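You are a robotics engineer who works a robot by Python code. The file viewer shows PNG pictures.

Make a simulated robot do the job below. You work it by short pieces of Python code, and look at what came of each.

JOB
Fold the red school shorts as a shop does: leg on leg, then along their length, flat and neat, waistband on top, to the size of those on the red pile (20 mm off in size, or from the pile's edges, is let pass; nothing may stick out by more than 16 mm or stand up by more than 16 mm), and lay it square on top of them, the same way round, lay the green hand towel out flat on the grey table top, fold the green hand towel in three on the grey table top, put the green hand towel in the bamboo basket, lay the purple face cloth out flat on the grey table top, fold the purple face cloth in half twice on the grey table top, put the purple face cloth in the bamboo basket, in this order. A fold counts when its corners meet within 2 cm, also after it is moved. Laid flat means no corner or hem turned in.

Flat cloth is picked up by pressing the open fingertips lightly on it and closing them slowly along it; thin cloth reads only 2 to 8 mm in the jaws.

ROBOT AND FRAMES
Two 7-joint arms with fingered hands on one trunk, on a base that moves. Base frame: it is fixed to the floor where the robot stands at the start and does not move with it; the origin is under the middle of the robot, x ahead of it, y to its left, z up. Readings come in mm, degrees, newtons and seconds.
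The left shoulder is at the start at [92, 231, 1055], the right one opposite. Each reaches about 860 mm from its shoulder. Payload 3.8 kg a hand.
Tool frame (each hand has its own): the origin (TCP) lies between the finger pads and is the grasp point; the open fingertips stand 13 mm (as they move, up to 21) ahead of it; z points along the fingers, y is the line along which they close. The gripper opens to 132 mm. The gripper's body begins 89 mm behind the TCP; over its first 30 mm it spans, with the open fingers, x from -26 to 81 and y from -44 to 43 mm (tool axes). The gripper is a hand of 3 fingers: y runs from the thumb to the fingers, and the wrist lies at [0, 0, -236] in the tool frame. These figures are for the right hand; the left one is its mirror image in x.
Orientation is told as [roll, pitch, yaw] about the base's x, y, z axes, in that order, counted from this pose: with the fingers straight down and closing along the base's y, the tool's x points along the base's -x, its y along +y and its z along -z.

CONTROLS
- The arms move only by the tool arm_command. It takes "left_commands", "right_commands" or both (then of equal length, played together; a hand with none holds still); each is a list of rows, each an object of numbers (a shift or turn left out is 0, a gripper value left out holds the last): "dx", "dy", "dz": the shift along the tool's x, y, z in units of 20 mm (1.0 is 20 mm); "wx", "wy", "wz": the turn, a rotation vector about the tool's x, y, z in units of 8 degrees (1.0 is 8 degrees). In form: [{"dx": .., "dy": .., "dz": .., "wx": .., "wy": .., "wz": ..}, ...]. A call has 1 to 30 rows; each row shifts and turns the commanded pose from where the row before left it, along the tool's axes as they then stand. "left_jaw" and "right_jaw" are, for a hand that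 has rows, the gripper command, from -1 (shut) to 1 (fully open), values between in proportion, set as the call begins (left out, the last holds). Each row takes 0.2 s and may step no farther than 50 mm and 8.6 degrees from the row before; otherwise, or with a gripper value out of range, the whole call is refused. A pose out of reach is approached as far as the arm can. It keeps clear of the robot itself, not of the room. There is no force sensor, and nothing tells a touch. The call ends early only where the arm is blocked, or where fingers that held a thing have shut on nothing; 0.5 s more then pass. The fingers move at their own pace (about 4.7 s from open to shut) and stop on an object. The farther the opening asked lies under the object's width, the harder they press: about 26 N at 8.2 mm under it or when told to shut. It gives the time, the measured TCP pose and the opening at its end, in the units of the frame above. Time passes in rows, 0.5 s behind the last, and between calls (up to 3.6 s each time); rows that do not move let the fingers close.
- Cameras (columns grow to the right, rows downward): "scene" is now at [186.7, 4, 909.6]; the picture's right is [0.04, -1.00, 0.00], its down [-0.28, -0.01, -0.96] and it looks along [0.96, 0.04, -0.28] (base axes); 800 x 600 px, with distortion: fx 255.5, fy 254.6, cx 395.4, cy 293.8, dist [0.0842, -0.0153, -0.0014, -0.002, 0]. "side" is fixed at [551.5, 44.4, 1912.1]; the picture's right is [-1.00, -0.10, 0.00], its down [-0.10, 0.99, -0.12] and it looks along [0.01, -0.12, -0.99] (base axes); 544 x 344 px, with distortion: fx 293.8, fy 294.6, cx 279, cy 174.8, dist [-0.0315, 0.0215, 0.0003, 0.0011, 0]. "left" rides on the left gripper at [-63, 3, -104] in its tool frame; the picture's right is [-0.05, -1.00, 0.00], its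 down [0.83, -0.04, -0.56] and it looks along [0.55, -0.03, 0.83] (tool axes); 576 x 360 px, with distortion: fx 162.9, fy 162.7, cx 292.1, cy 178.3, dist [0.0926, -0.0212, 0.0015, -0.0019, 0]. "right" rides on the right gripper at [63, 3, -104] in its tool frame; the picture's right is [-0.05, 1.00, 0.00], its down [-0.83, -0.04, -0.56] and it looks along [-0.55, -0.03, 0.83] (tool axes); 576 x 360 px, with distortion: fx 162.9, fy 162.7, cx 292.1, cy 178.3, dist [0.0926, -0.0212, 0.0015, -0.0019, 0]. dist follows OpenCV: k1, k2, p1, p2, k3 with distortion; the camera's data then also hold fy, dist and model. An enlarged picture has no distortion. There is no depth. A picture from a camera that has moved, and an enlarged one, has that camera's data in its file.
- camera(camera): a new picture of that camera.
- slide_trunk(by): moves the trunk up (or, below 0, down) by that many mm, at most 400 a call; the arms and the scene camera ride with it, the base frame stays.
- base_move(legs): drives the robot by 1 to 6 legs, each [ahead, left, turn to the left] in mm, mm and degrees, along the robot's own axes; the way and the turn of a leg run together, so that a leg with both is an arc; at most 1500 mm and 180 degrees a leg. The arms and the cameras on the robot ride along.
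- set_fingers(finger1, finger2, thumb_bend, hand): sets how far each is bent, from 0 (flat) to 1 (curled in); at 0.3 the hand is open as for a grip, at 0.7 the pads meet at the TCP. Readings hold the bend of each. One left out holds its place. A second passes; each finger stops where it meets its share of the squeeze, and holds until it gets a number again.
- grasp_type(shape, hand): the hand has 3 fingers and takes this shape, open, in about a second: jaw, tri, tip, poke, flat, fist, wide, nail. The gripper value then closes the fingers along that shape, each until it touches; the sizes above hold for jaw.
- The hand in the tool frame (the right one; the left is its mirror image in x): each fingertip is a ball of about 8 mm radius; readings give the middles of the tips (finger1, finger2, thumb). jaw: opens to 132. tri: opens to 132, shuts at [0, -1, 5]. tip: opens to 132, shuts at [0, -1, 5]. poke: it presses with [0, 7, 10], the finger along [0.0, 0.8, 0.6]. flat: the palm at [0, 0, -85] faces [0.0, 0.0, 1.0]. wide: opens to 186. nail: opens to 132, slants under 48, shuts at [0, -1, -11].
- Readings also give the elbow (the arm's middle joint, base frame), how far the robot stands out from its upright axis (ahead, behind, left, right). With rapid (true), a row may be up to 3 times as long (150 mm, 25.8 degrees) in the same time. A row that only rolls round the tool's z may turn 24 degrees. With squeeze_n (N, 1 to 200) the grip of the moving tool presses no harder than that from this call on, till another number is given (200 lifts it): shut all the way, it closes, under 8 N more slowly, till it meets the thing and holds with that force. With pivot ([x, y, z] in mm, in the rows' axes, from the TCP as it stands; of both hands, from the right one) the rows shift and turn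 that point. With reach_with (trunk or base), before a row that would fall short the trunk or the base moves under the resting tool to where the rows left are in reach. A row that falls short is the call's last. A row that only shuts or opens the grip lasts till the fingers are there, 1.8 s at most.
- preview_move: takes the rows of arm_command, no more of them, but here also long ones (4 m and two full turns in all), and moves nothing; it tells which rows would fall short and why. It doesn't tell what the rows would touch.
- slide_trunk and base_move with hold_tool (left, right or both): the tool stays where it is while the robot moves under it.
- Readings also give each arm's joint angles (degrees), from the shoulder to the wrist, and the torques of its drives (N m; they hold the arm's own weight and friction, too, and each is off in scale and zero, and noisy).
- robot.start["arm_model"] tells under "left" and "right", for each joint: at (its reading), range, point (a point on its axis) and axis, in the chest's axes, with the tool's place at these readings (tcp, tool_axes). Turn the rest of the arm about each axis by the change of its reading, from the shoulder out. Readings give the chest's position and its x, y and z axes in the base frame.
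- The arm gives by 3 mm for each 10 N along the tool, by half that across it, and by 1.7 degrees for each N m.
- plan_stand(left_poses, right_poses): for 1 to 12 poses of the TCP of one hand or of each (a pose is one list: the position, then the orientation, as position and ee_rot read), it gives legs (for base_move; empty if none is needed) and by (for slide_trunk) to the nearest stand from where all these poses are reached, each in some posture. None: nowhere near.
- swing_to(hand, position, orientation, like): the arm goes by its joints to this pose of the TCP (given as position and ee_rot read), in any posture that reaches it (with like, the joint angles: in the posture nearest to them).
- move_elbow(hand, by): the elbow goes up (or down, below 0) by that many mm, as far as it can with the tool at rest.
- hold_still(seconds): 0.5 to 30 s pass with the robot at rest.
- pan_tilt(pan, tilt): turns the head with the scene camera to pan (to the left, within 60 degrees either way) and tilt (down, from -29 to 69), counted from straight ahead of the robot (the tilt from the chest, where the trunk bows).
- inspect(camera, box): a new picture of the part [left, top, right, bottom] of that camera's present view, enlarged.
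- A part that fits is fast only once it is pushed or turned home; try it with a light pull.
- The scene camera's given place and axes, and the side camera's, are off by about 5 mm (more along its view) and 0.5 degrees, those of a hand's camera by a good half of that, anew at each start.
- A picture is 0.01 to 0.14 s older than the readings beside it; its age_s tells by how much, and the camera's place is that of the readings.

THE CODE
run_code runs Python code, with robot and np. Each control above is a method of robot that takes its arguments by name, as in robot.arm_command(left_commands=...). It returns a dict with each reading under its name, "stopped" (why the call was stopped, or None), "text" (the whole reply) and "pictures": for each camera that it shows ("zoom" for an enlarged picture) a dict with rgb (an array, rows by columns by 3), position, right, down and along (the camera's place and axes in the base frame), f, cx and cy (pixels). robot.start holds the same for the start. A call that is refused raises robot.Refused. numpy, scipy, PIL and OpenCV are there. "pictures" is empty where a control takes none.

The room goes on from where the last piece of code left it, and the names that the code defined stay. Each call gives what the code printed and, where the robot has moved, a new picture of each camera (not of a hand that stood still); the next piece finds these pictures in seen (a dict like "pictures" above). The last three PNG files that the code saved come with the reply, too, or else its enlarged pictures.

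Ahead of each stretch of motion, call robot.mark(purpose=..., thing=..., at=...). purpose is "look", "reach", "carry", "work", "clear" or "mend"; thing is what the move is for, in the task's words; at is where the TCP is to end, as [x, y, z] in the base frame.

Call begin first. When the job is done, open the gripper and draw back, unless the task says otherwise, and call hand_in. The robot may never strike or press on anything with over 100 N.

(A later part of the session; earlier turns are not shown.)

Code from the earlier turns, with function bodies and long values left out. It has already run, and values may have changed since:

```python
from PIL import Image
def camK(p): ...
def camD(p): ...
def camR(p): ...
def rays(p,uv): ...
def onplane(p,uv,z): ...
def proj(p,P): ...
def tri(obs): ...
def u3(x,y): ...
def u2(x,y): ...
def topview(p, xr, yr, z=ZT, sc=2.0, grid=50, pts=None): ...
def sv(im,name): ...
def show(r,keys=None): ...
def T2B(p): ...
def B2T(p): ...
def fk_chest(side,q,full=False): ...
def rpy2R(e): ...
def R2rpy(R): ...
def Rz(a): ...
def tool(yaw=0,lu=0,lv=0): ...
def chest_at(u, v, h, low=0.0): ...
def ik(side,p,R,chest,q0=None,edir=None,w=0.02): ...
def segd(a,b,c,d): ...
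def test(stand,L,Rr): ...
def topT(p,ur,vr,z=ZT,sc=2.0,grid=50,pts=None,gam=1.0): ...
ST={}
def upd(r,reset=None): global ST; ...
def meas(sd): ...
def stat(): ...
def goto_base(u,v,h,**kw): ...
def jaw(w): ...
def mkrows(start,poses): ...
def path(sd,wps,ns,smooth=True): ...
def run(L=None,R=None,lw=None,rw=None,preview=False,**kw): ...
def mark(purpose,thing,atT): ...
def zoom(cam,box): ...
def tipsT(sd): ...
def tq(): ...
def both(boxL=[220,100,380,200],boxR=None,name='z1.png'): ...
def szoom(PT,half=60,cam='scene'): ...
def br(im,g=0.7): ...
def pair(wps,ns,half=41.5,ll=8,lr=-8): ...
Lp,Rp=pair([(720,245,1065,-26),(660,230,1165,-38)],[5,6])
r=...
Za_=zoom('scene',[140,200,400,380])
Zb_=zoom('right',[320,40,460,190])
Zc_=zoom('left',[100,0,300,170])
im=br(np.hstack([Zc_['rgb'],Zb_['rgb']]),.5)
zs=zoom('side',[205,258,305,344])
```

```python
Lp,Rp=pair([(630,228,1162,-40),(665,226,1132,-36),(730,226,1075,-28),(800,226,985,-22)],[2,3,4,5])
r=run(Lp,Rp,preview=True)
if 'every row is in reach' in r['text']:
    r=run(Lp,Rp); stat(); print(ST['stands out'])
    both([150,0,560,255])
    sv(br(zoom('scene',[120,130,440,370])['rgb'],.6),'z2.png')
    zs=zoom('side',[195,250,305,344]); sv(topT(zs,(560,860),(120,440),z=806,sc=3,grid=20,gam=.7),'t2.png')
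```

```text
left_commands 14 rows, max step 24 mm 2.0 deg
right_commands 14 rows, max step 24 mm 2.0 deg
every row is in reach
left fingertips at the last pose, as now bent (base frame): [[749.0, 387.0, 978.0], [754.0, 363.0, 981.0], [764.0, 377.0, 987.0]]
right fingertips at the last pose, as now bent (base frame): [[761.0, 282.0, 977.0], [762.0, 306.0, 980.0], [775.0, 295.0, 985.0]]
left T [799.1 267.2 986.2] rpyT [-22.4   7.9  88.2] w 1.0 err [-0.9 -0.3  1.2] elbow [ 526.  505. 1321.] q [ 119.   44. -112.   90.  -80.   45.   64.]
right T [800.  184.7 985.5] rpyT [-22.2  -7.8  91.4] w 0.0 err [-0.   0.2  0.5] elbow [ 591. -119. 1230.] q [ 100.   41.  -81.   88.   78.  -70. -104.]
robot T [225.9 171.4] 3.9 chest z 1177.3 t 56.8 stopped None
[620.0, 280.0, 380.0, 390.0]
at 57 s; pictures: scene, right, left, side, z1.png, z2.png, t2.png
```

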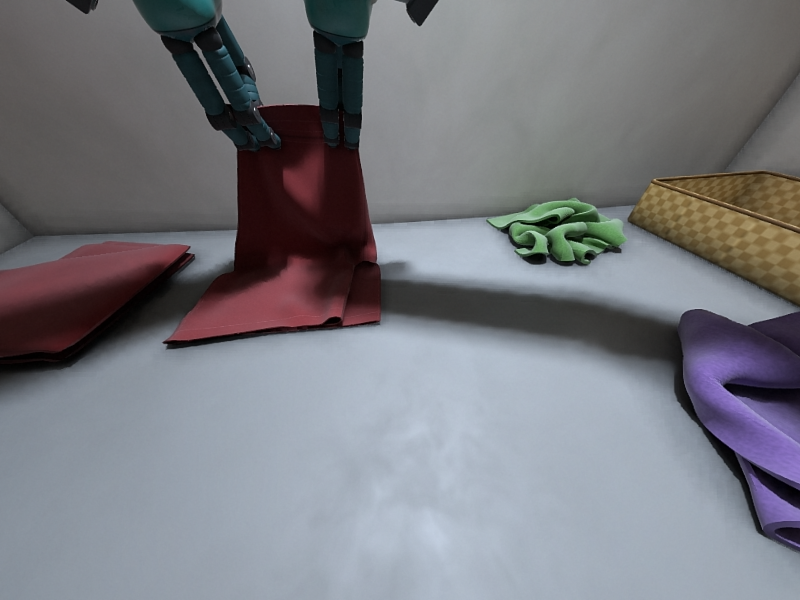

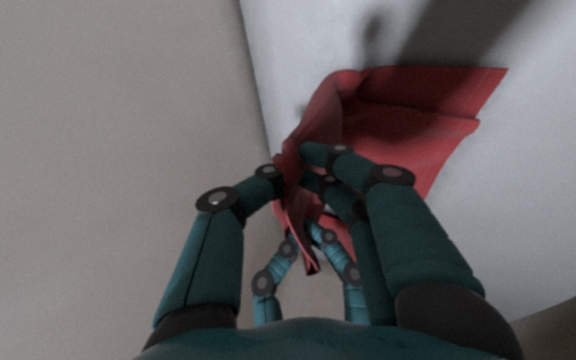

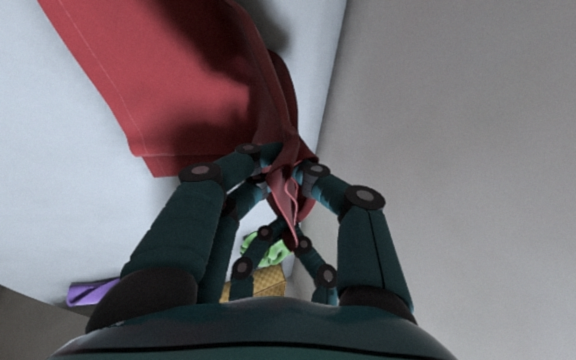

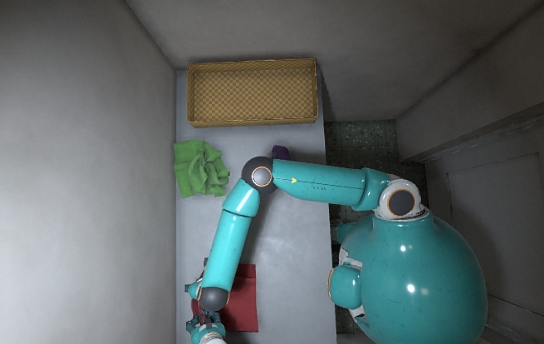

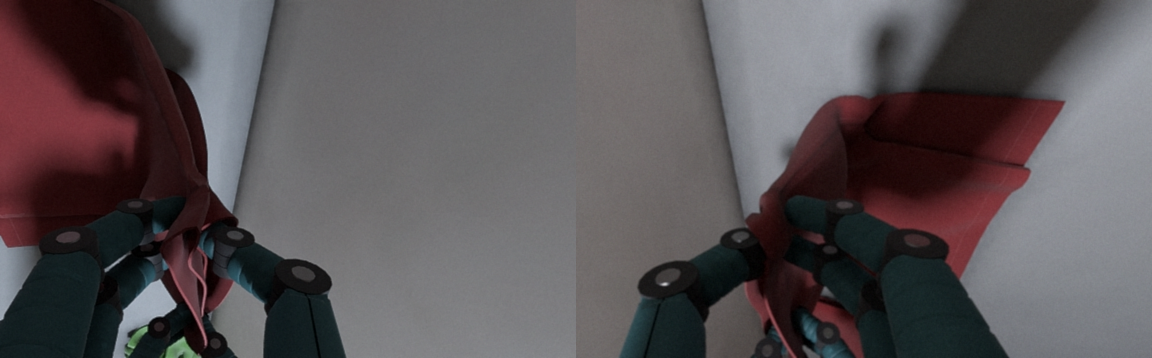

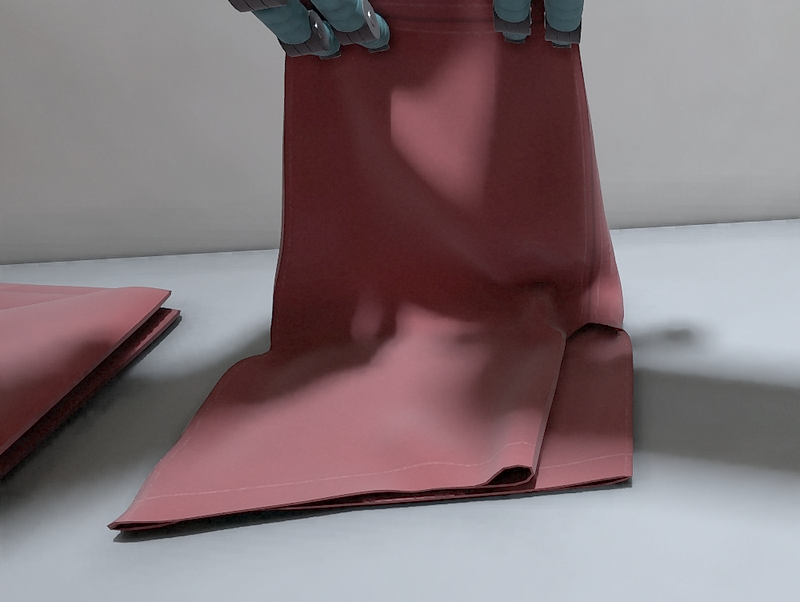

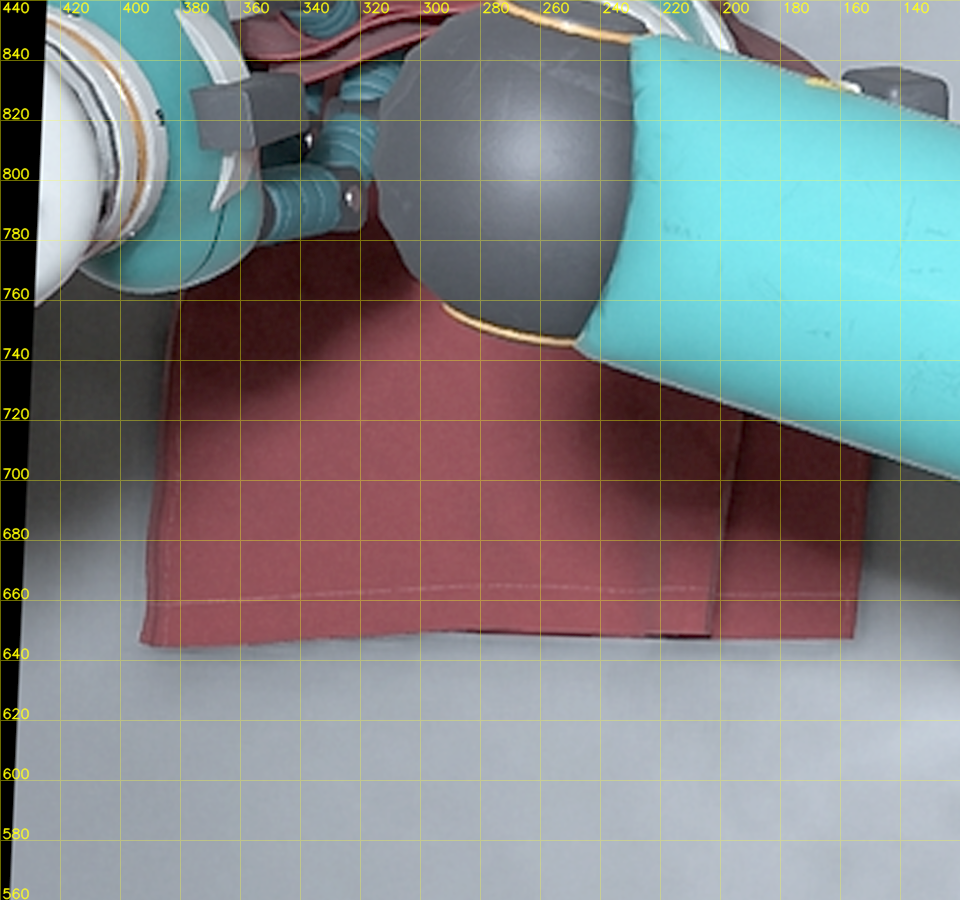

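```python
a=zoom('scene',[305,290,385,345]);b=zoom('scene',[160,310,240,365])
sv(br(np.hstack([b['rgb'],a['rgb']]),.55),'z1.png')
sv(br(zoom('scene',[290,225,400,305])['rgb'],.5),'z2.png')
im=br(zoom('right',[310,50,520,180])['rgb'],.5); Image.fromarray(im).resize((1152,720),Image.LANCZOS).save('z3.png')
```

```text
at 57 s; pictures: z1.png, z2.png, z3.png
```

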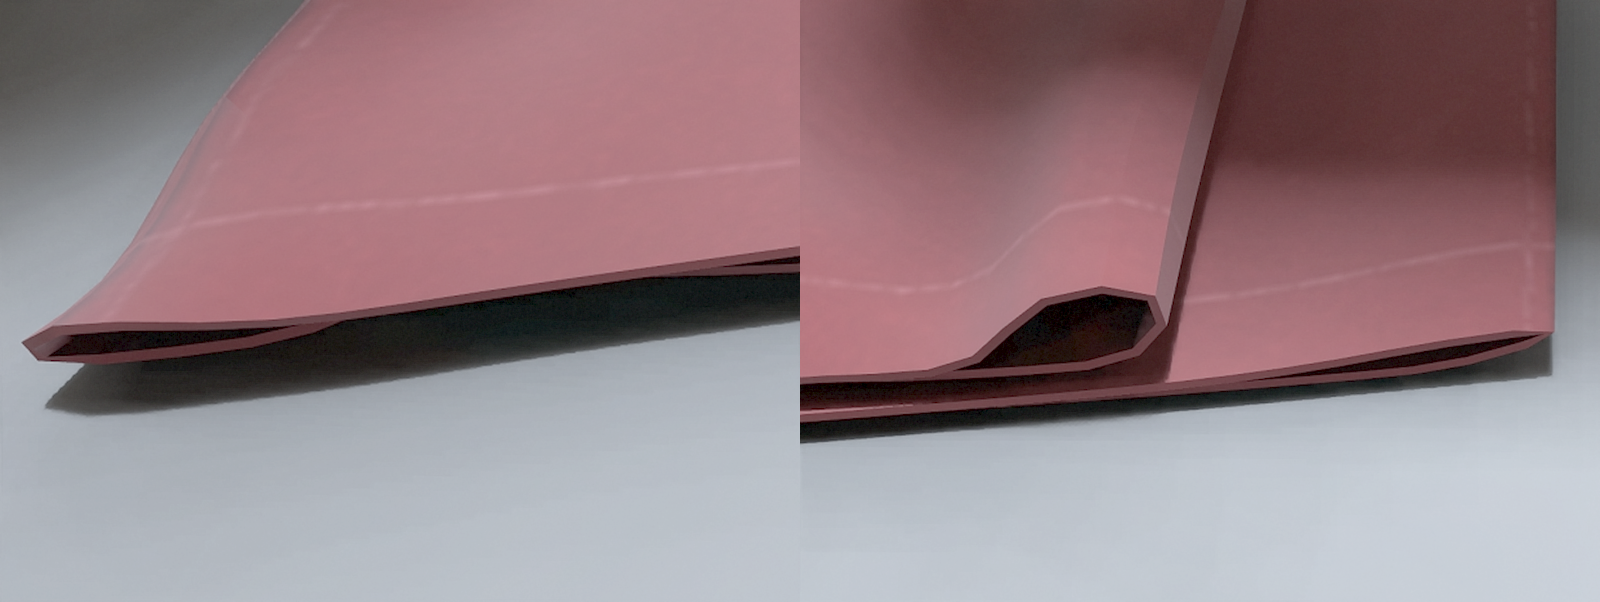

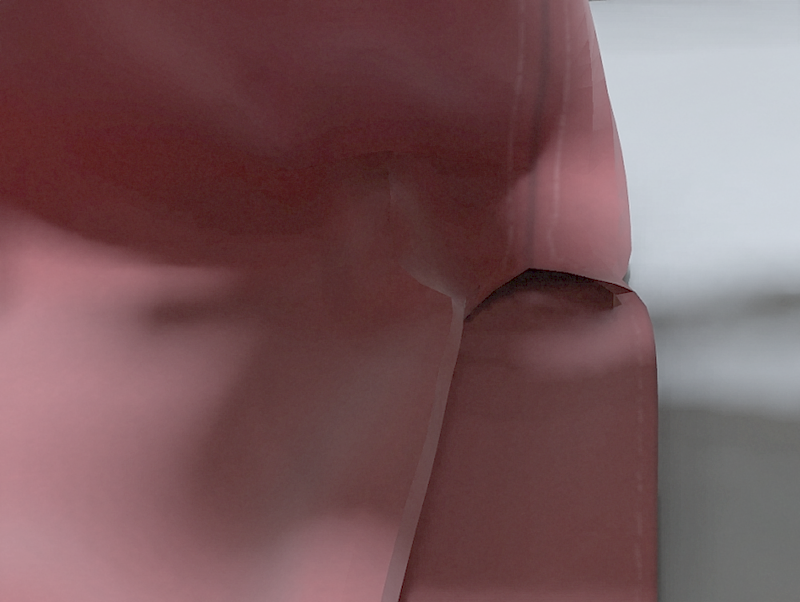

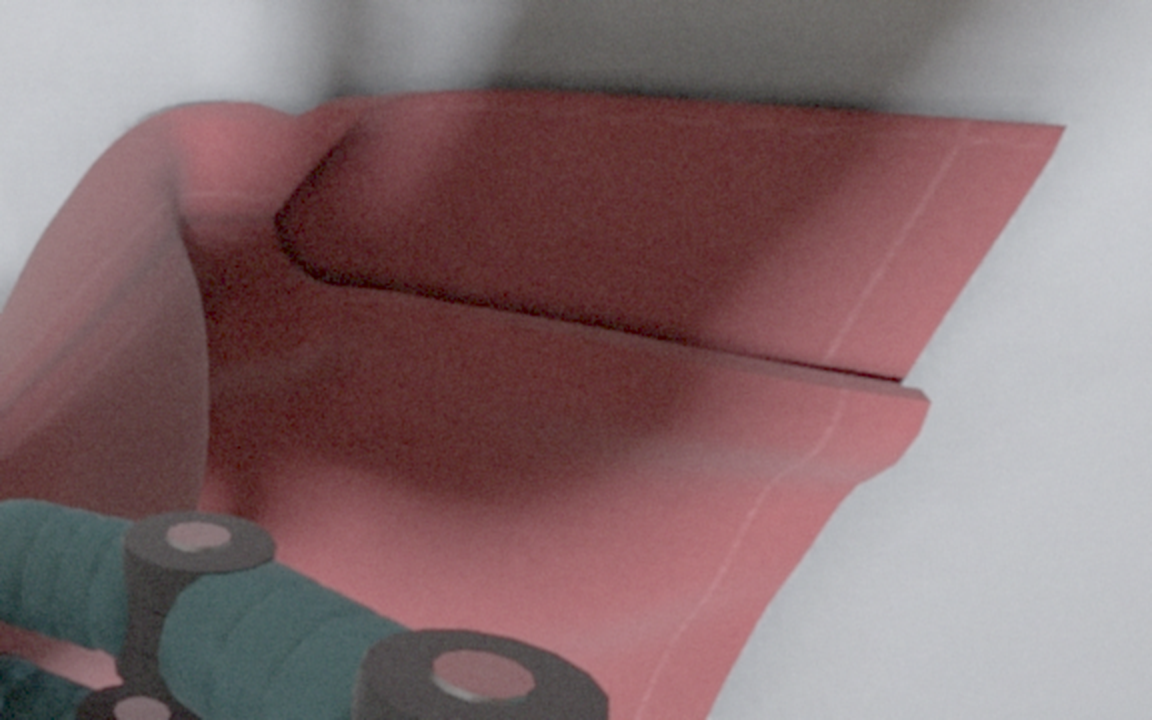

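```python
mark('mend','red school shorts',[672,225,822])
Lp,Rp=pair([(850,226,952,-27),(882,226,922,-32)],[3,3])
r=run(Lp,Rp,preview=True)
assert 'every row is in reach' in r['text']
r=run(Lp,Rp); stat()
Rp=path('right',[(None,None),([880,180,926],None),([850,150,975],tool(85,-30,-8)),([760,150,960],tool(50,-15,-6)),([674,220,870],tool(0,0,-1.5))],[3,2,3,5,7])
r=run(None,Rp,preview=True)
assert 'every row is in reach' in r['text']
r=run(None,Rp,rw=48); stat()
sv(br(zoom('scene',[120,130,440,370])['rgb'],.6),'z2.png')
zr=zoom('right',[150,30,450,220]); sv(br(zr['rgb']),'z1.png')
sv(topT(zr,(620,800),(130,330),z=806,sc=4,grid=20,pts=tipsT('right'),gam=.7),'t1.png')
```

```text
left_commands 6 rows, max step 22 mm 1.7 deg
right_commands 6 rows, max step 22 mm 1.7 deg
every row is in reach
left fingertips at the last pose, as now bent (base frame): [[831.0, 398.0, 915.0], [837.0, 375.0, 917.0], [845.0, 389.0, 926.0]]
right fingertips at the last pose, as now bent (base frame): [[844.0, 294.0, 913.0], [843.0, 318.0, 916.0], [856.0, 307.0, 923.0]]
left T [881.2 267.2 923.8] rpyT [-32.4   7.4  87.6] w 1.0 err [-0.8 -0.3  1.8] elbow [ 553.  467. 1264.] q [ 111.   34. -116.   74.  -92.   34.   68.]
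right T [882.3 185.  923. ] rpyT [-32.2  -7.7  92.3] w 0.0 err [0.3 0.5 1. ] elbow [ 597.  -91. 1182.] q [  94.   34.  -85.   73.   64.  -58. -106.]
robot T [225.9 171.4] 3.9 chest z 1177.5 t 59.0 stopped None
right_commands 20 rows, max step 29 mm 7.7 deg
every row is in reach
right fingertips at the last pose, as now bent (base frame): [[624.0, 319.0, 866.0], [648.0, 318.0, 864.0], [638.0, 304.0, 866.0]]
left T [881.4 267.5 923.6] rpyT [-32.4   7.3  87.7] w 1.0 err [-0.6  0.   1.6] elbow [ 554.  468. 1264.] q [ 111.   34. -116.   74.  -92.   34.   68.]
right T [674.5 220.2 869.7] rpyT [ 1.6 -0.1 -0.3] w 48.6 err [ 0.5  0.2 -0.3] elbow [ 597.  -72. 1155.] q [ 90.  29. -80.  87.  85. -79.  -9.]
robot T [225.9 171.4] 3.9 chest z 1177.0 t 64.1 stopped None
at 64 s; pictures: scene, right, left, side, z2.png, z1.png, t1.png
```

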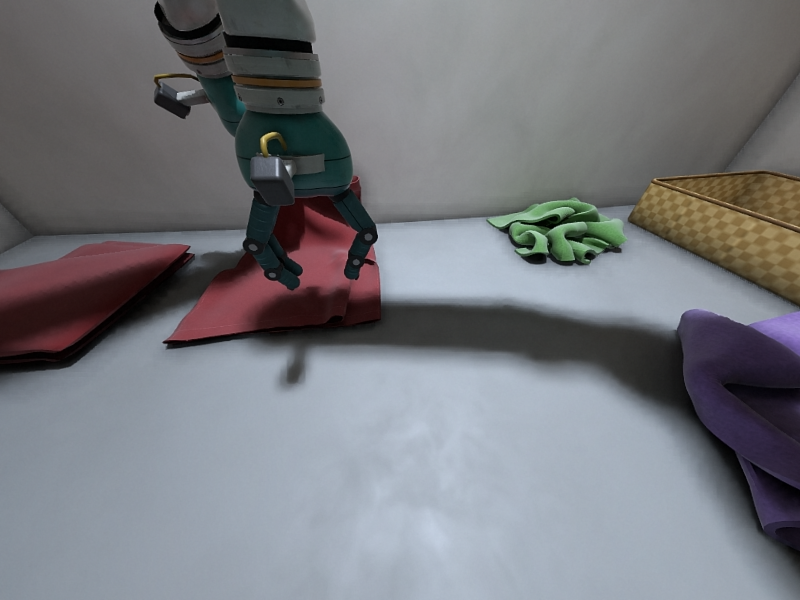

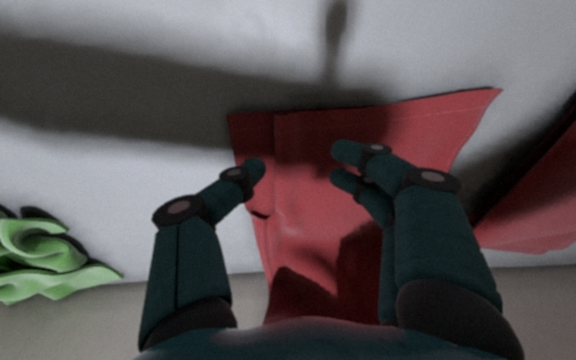

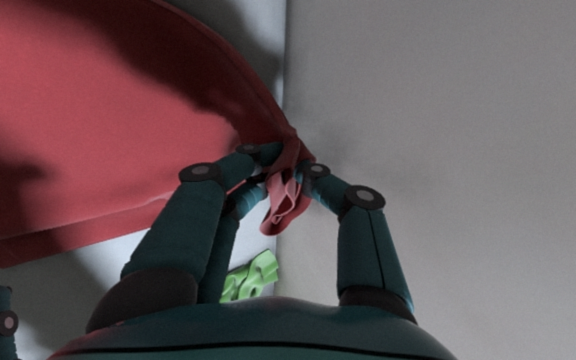

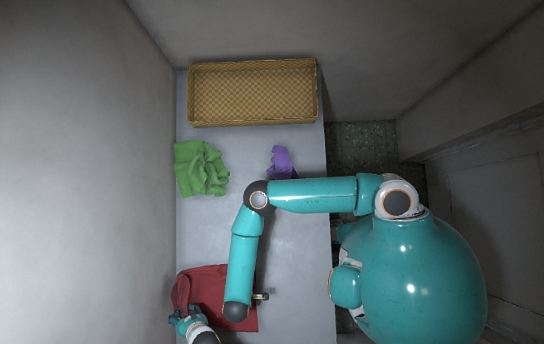

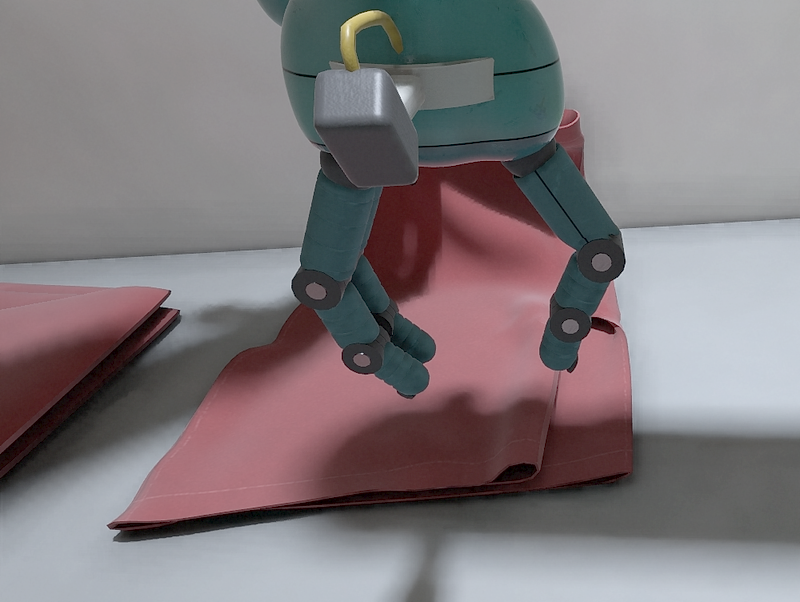

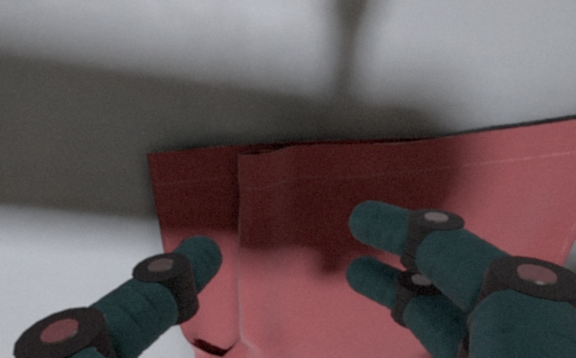

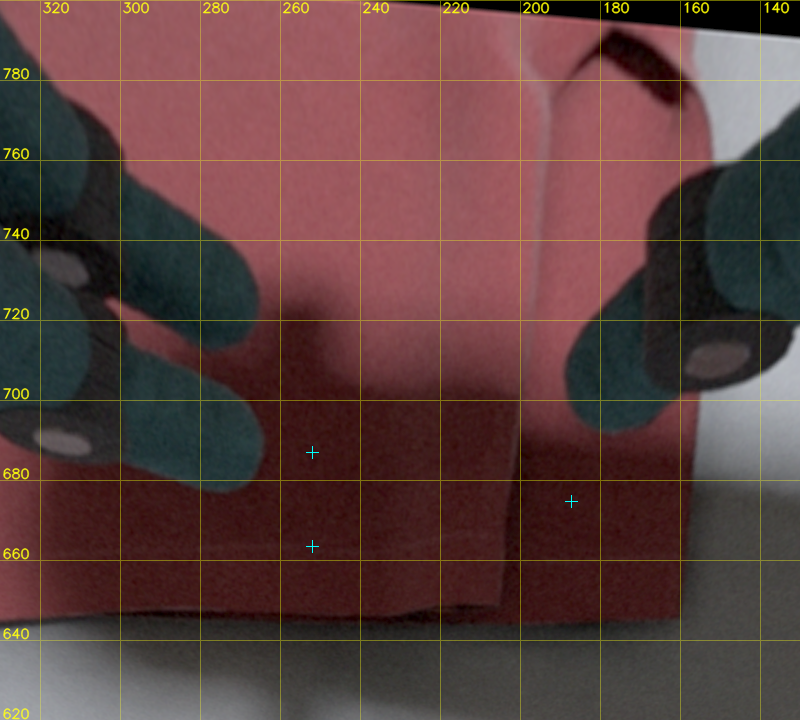

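```python
Rp=path('right',[([672,223,832],None),([672,223,821.8],None)],[3,3])
r=run(None,Rp); stat(); tq()
sv(br(zoom('scene',[250,265,400,360])['rgb'],.55),'z2.png')
Rp=path('right',[([672,225,822],None),(None,None)],[8,2],smooth=False)
r=run(None,Rp,rw=1.5,squeeze_n=10); stat(); tq()
sv(br(zoom('scene',[250,265,400,360])['rgb'],.55),'z3.png')
sv(br(zoom('right',[200,80,400,205])['rgb'],.55),'z1.png')
```

```text
left T [881.2 267.5 923.3] rpyT [-32.4   7.4  87.7] w 1.0 err [-0.8 -0.   1.3] elbow [ 554.  467. 1263.] q [ 111.   34. -116.   74.  -92.   34.   68.]
right T [672.2 222.8 821.8] rpyT [ 1.8 -0.2 -0.1] w 48.6 err [ 0.2 -0.2  0. ] elbow [ 593.  -65. 1126.] q [ 86.  26. -82.  84.  81. -76. -10.]
robot T [225.9 171.4] 3.9 chest z 1177.0 t 66.0 stopped None
tq [18.12, 5.43, 4.16, -3.21, -0.35, -0.17, 0.0] [16.02, 3.26, 6.51, -0.19, 0.02, 0.1, -0.02] 
 tips [[-12.1, 5.7, 4.1], [12.1, 4.1, 5.6], [0.2, -10.0, 2.4]] [[11.2, 31.6, 5.1], [-12.2, 31.7, 4.7], [-0.5, -33.1, 3.8]]
left T [881.  267.5 923.2] rpyT [-32.4   7.4  87.7] w 1.0 err [-1.  -0.   1.2] elbow [ 554.  467. 1263.] q [ 111.   34. -116.   74.  -92.   34.   68.]
right T [672.2 224.4 823.3] rpyT [ 1.8 -0.2 -0.1] w 0.0 err [ 0.2 -0.6  1.3] elbow [ 593.  -63. 1127.] q [ 86.  26. -82.  84.  81. -76. -10.]
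robot T [225.9 171.4] 3.9 chest z 1177.0 t 70.8 stopped None
tq [18.36, 4.87, 4.1, -3.2, -0.35, -0.18, 0.05] [15.54, 3.67, 6.09, -0.19, 0.1, 0.06, -0.01] 
 tips [[-12.1, 5.7, 4.1], [12.1, 4.1, 5.6], [0.2, -10.0, 2.4]] [[11.7, 7.1, 6.3], [-12.4, 9.6, 6.1], [0.3, -4.9, 5.4]]
at 71 s; pictures: scene, right, side, z2.png, z3.png, z1.png
```

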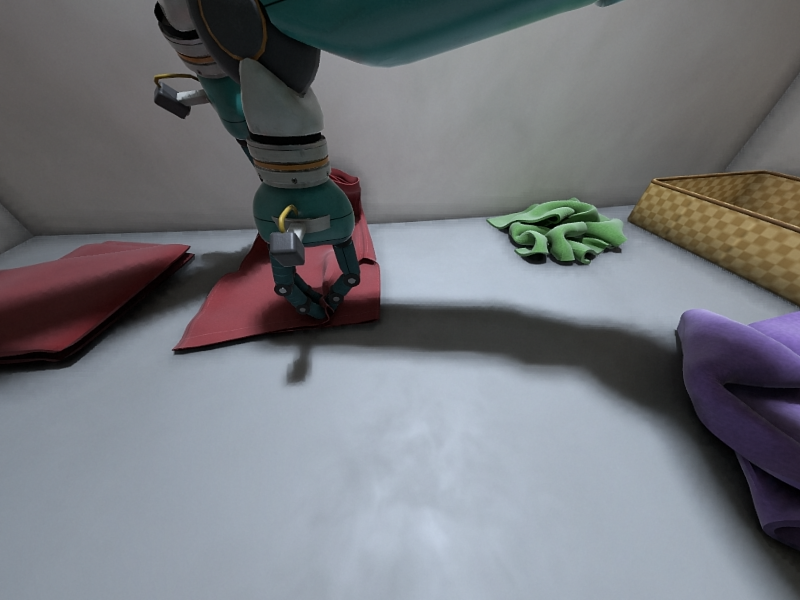

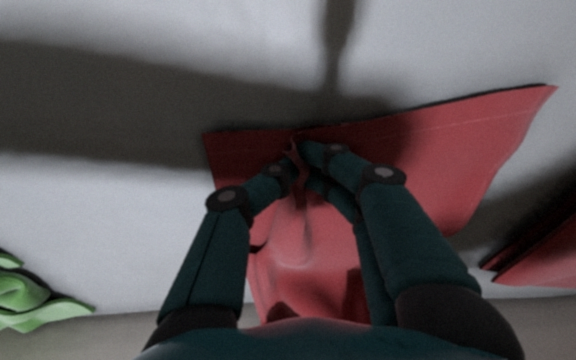

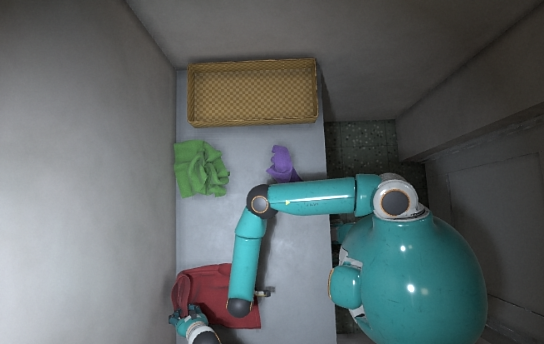

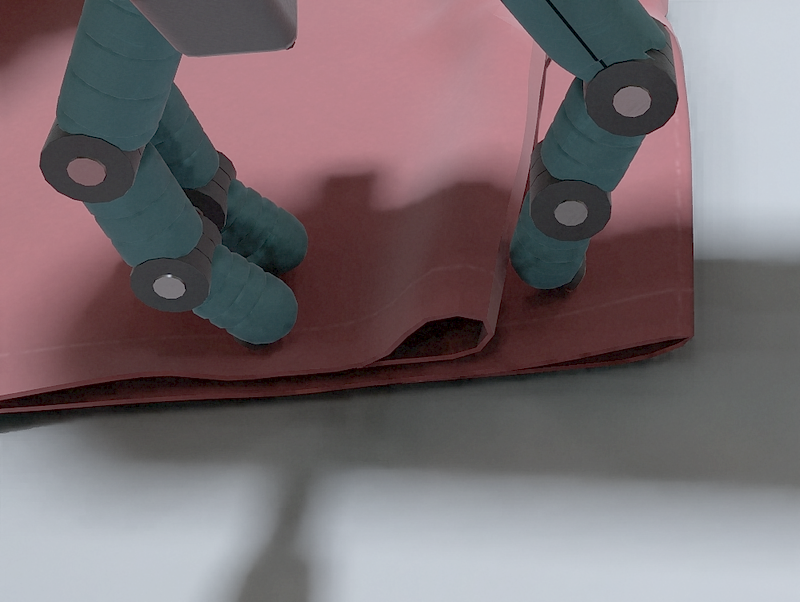

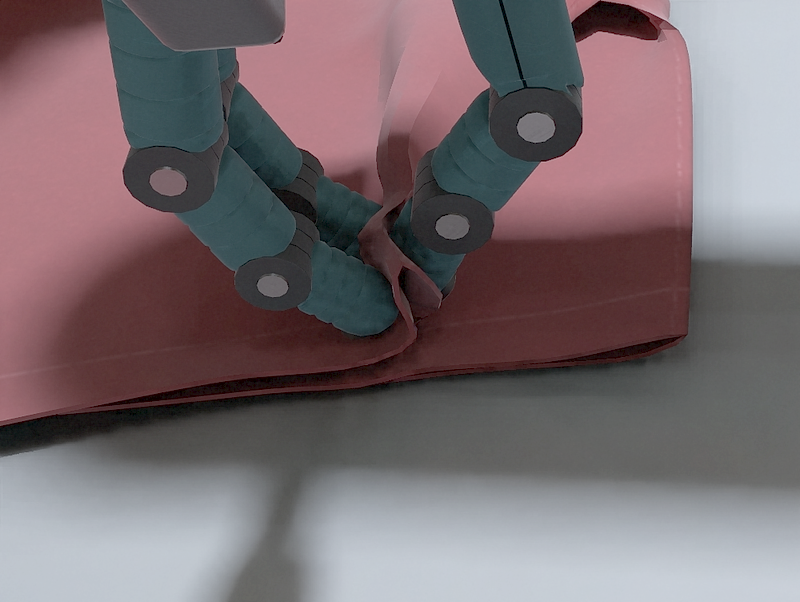

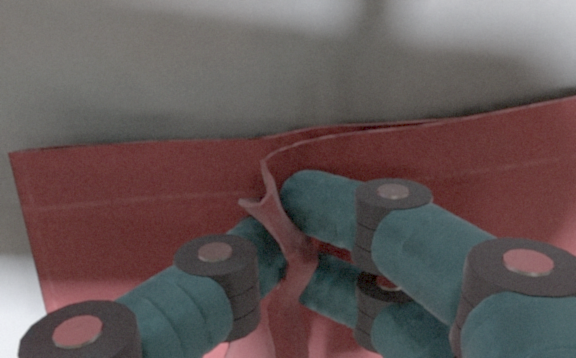

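```python
Rp=path('right',[([674,224,842],tool(0,0,-5)),([682,222,872],tool(0,0,-15))],[3,3])
r=run(None,Rp); stat()
sv(br(zoom('scene',[230,210,420,360])['rgb'],.55),'z3.png')
sv(br(zoom('right',[200,80,400,290])['rgb'],.55),'z1.png')
sv(br(zoom('left',[0,130,200,290])['rgb'],.55),'z2.png')
```

```text
left T [881.3 267.3 923.4] rpyT [-32.4   7.4  87.7] w 1.0 err [-0.7 -0.2  1.4] elbow [ 553.  468. 1264.] q [ 111.   34. -116.   74.  -92.   34.   68.]
right T [682.4 220.9 871.3] rpyT [15.2 -0.1 -0.1] w 0.0 err [ 0.4 -1.1 -0.7] elbow [ 588. -123. 1134.] q [ 84.  36. -75.  93.  84. -69. -13.]
robot T [225.8 171.4] 3.9 chest z 1177.0 t 72.5 stopped None
at 73 s; pictures: scene, right, side, z3.png, z1.png, z2.png
```

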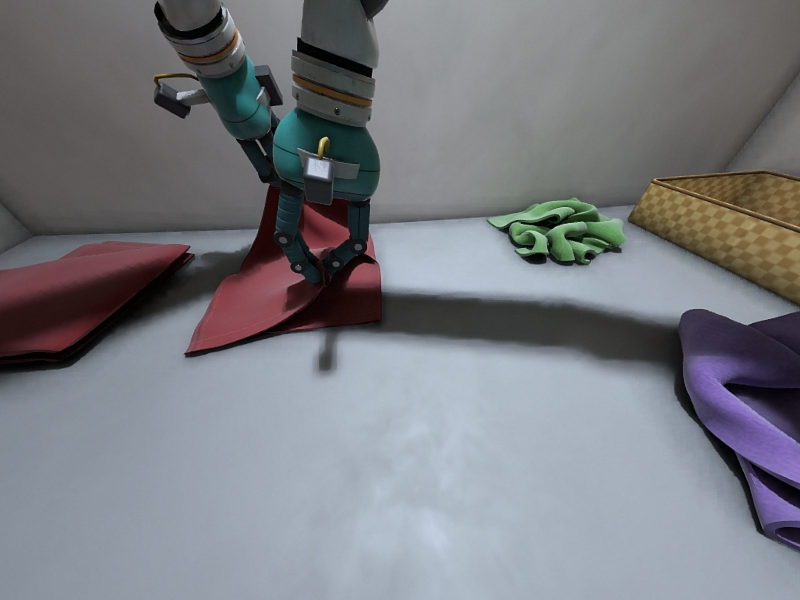

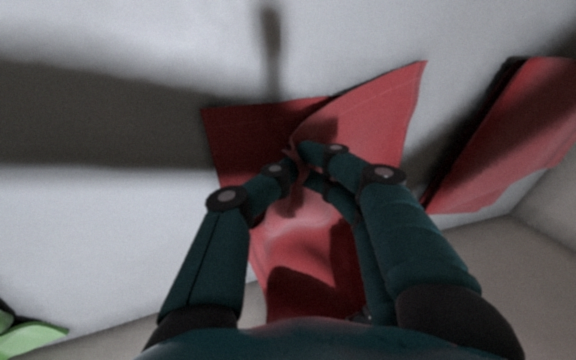

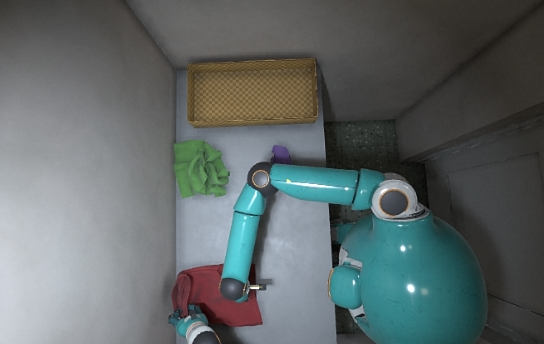

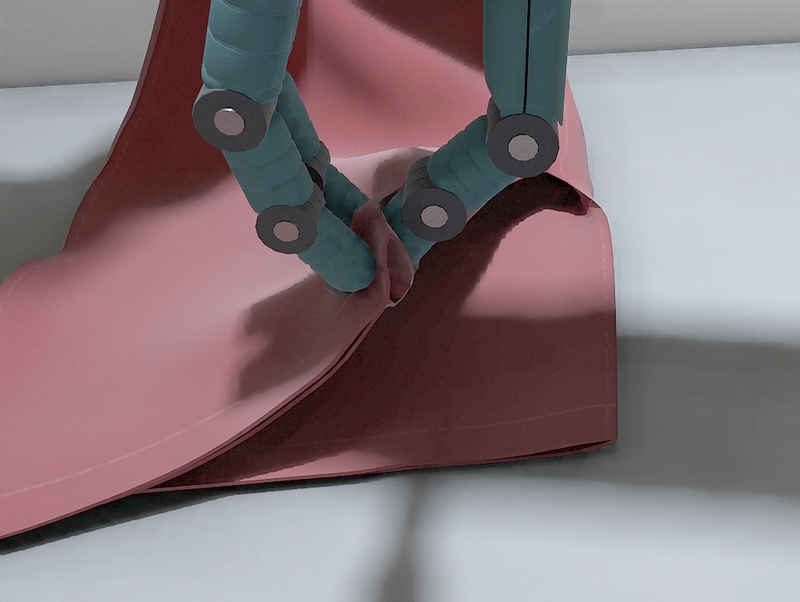

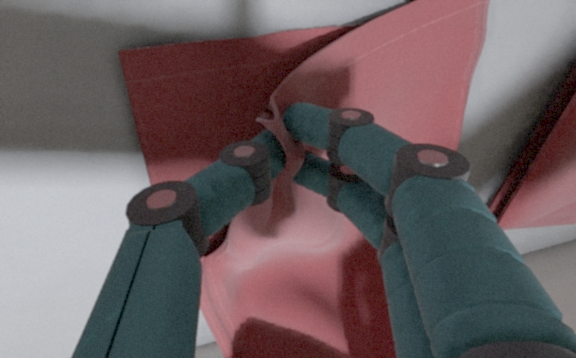

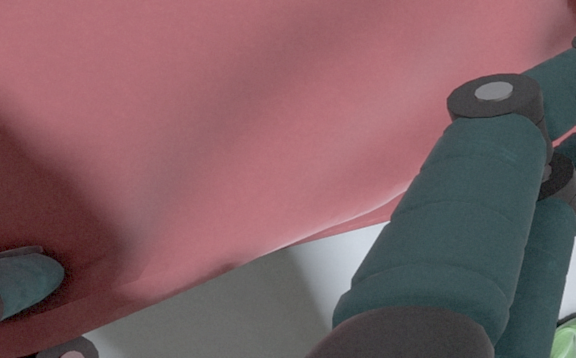

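```python
zs=zoom('side',[195,250,305,344]); sv(topT(zs,(590,900),(120,440),z=806,sc=3,grid=20,gam=.7),'t2.png')
sv(br(zoom('scene',[170,290,280,372])['rgb'],.55),'z3.png')
sv(br(zoom('scene',[295,240,365,292])['rgb'],.55),'z1.png')
```

```text
at 73 s; pictures: t2.png, z3.png, z1.png
```

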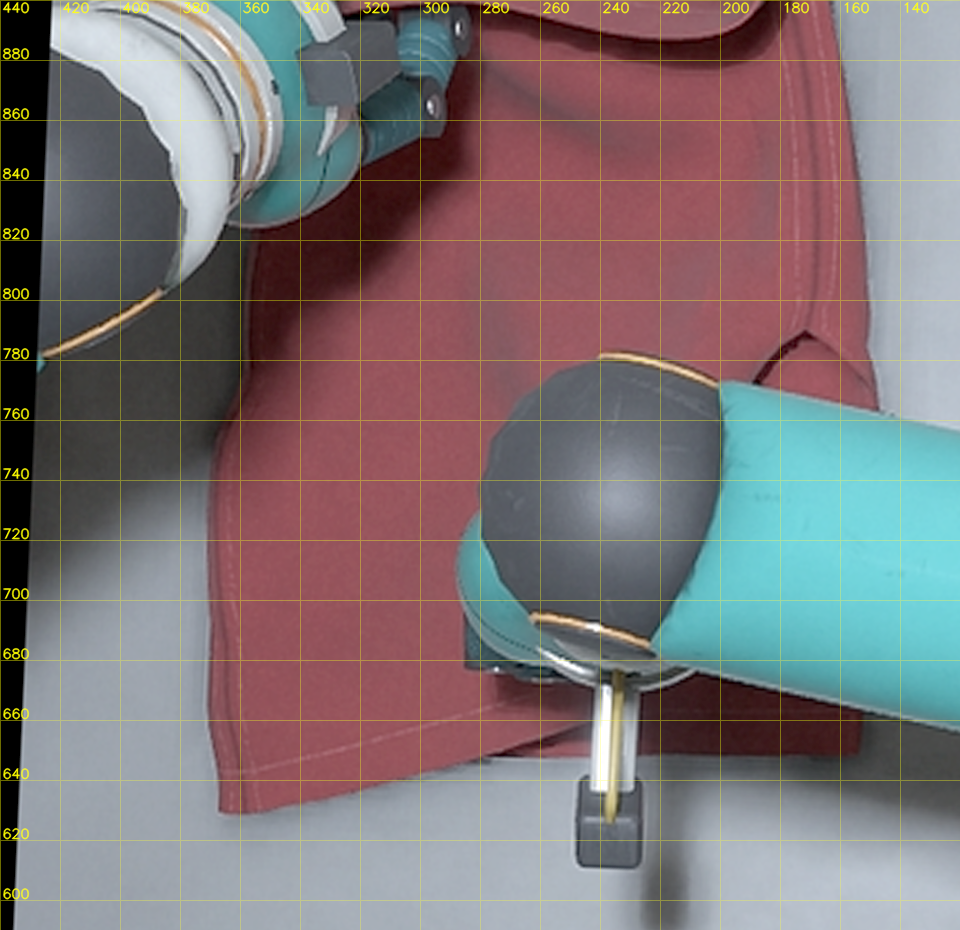

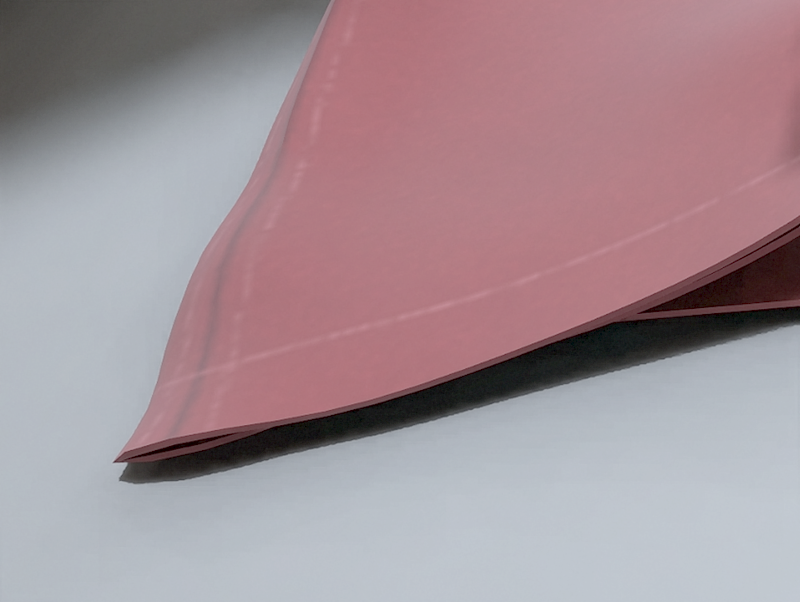

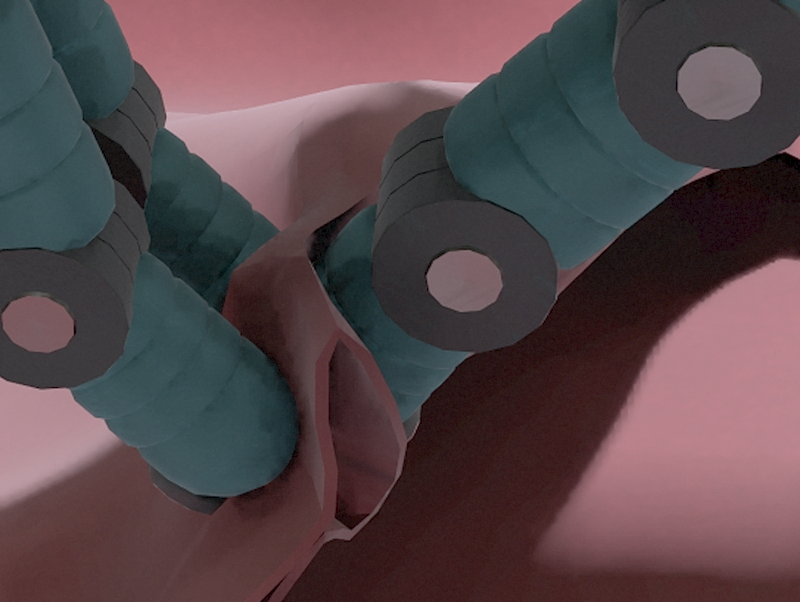

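```python
a=zoom('right',[262,125,326,200])['rgb']; 
im=np.clip((a/255)**0.5*1.25-0.1,0,1); Image.fromarray((im*255).astype(np.uint8)).resize((1440,900),Image.LANCZOS).save('z1.png')
a=zoom('scene',[312,258,340,293])['rgb']
im=np.clip((a/255)**0.5*1.6-0.3,0,1); sv((im*255).astype(np.uint8),'z2.png')
```

```text
at 73 s; pictures: z1.png, z2.png
```

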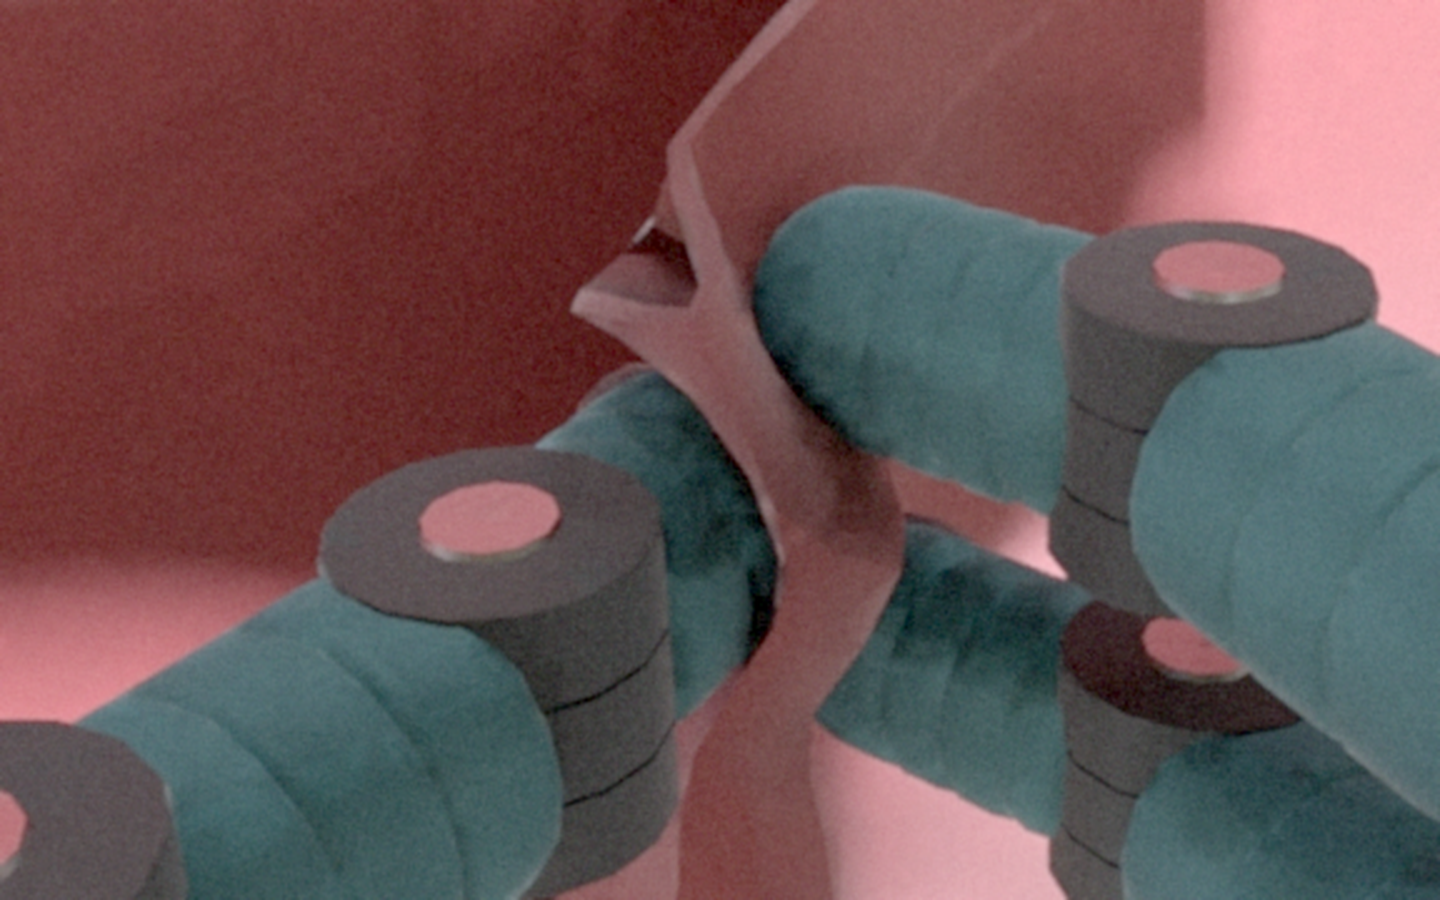

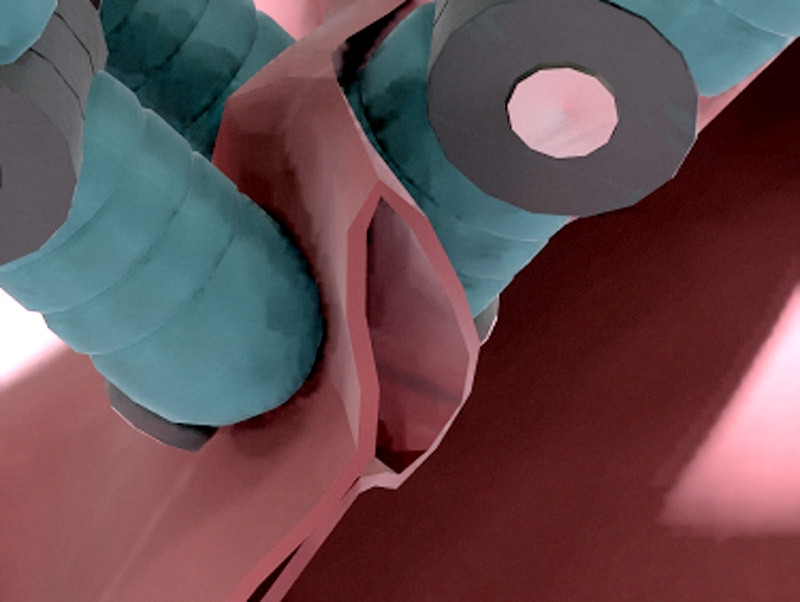

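```python
Rp=path('right',[([675,213,827],tool(0,0,-22))],[5])
r=run(None,Rp)
Rp=path('right',[([675,198,833],tool(0,0,-20)),([678,180,850],tool(0,0,-15)),([700,150,900],tool(20,-5,-10))],[6,3,4])
r=run(None,Rp,rw=40); stat()
sv(br(zoom('scene',[160,230,420,400])['rgb'],.55),'z3.png')
zs=zoom('side',[195,250,305,344]); sv(topT(zs,(590,900),(120,440),z=806,sc=3,grid=20,gam=.7),'t2.png')
zr=zoom('right',[200,20,576,255]); sv(topT(zr,(590,900),(120,440),z=806,sc=3,grid=20,gam=.7),'t1.png')
```

```text
left T [881.1 267.5 923.1] rpyT [-32.4   7.4  87.7] w 1.0 err [-0.9 -0.   1.1] elbow [ 553.  466. 1263.] q [ 111.   34. -116.   74.  -92.   34.   68.]
right T [699.6 148.8 899.4] rpyT [ 7.7 -8.  19.6] w 39.8 err [-0.4 -1.2 -0.6] elbow [ 579. -171. 1167.] q [ 86.  46. -76. 100.  83. -73. -34.]
robot T [225.8 171.4] 3.9 chest z 1177.2 t 77.6 stopped None
at 78 s; pictures: scene, right, side, z3.png, t2.png, t1.png
```

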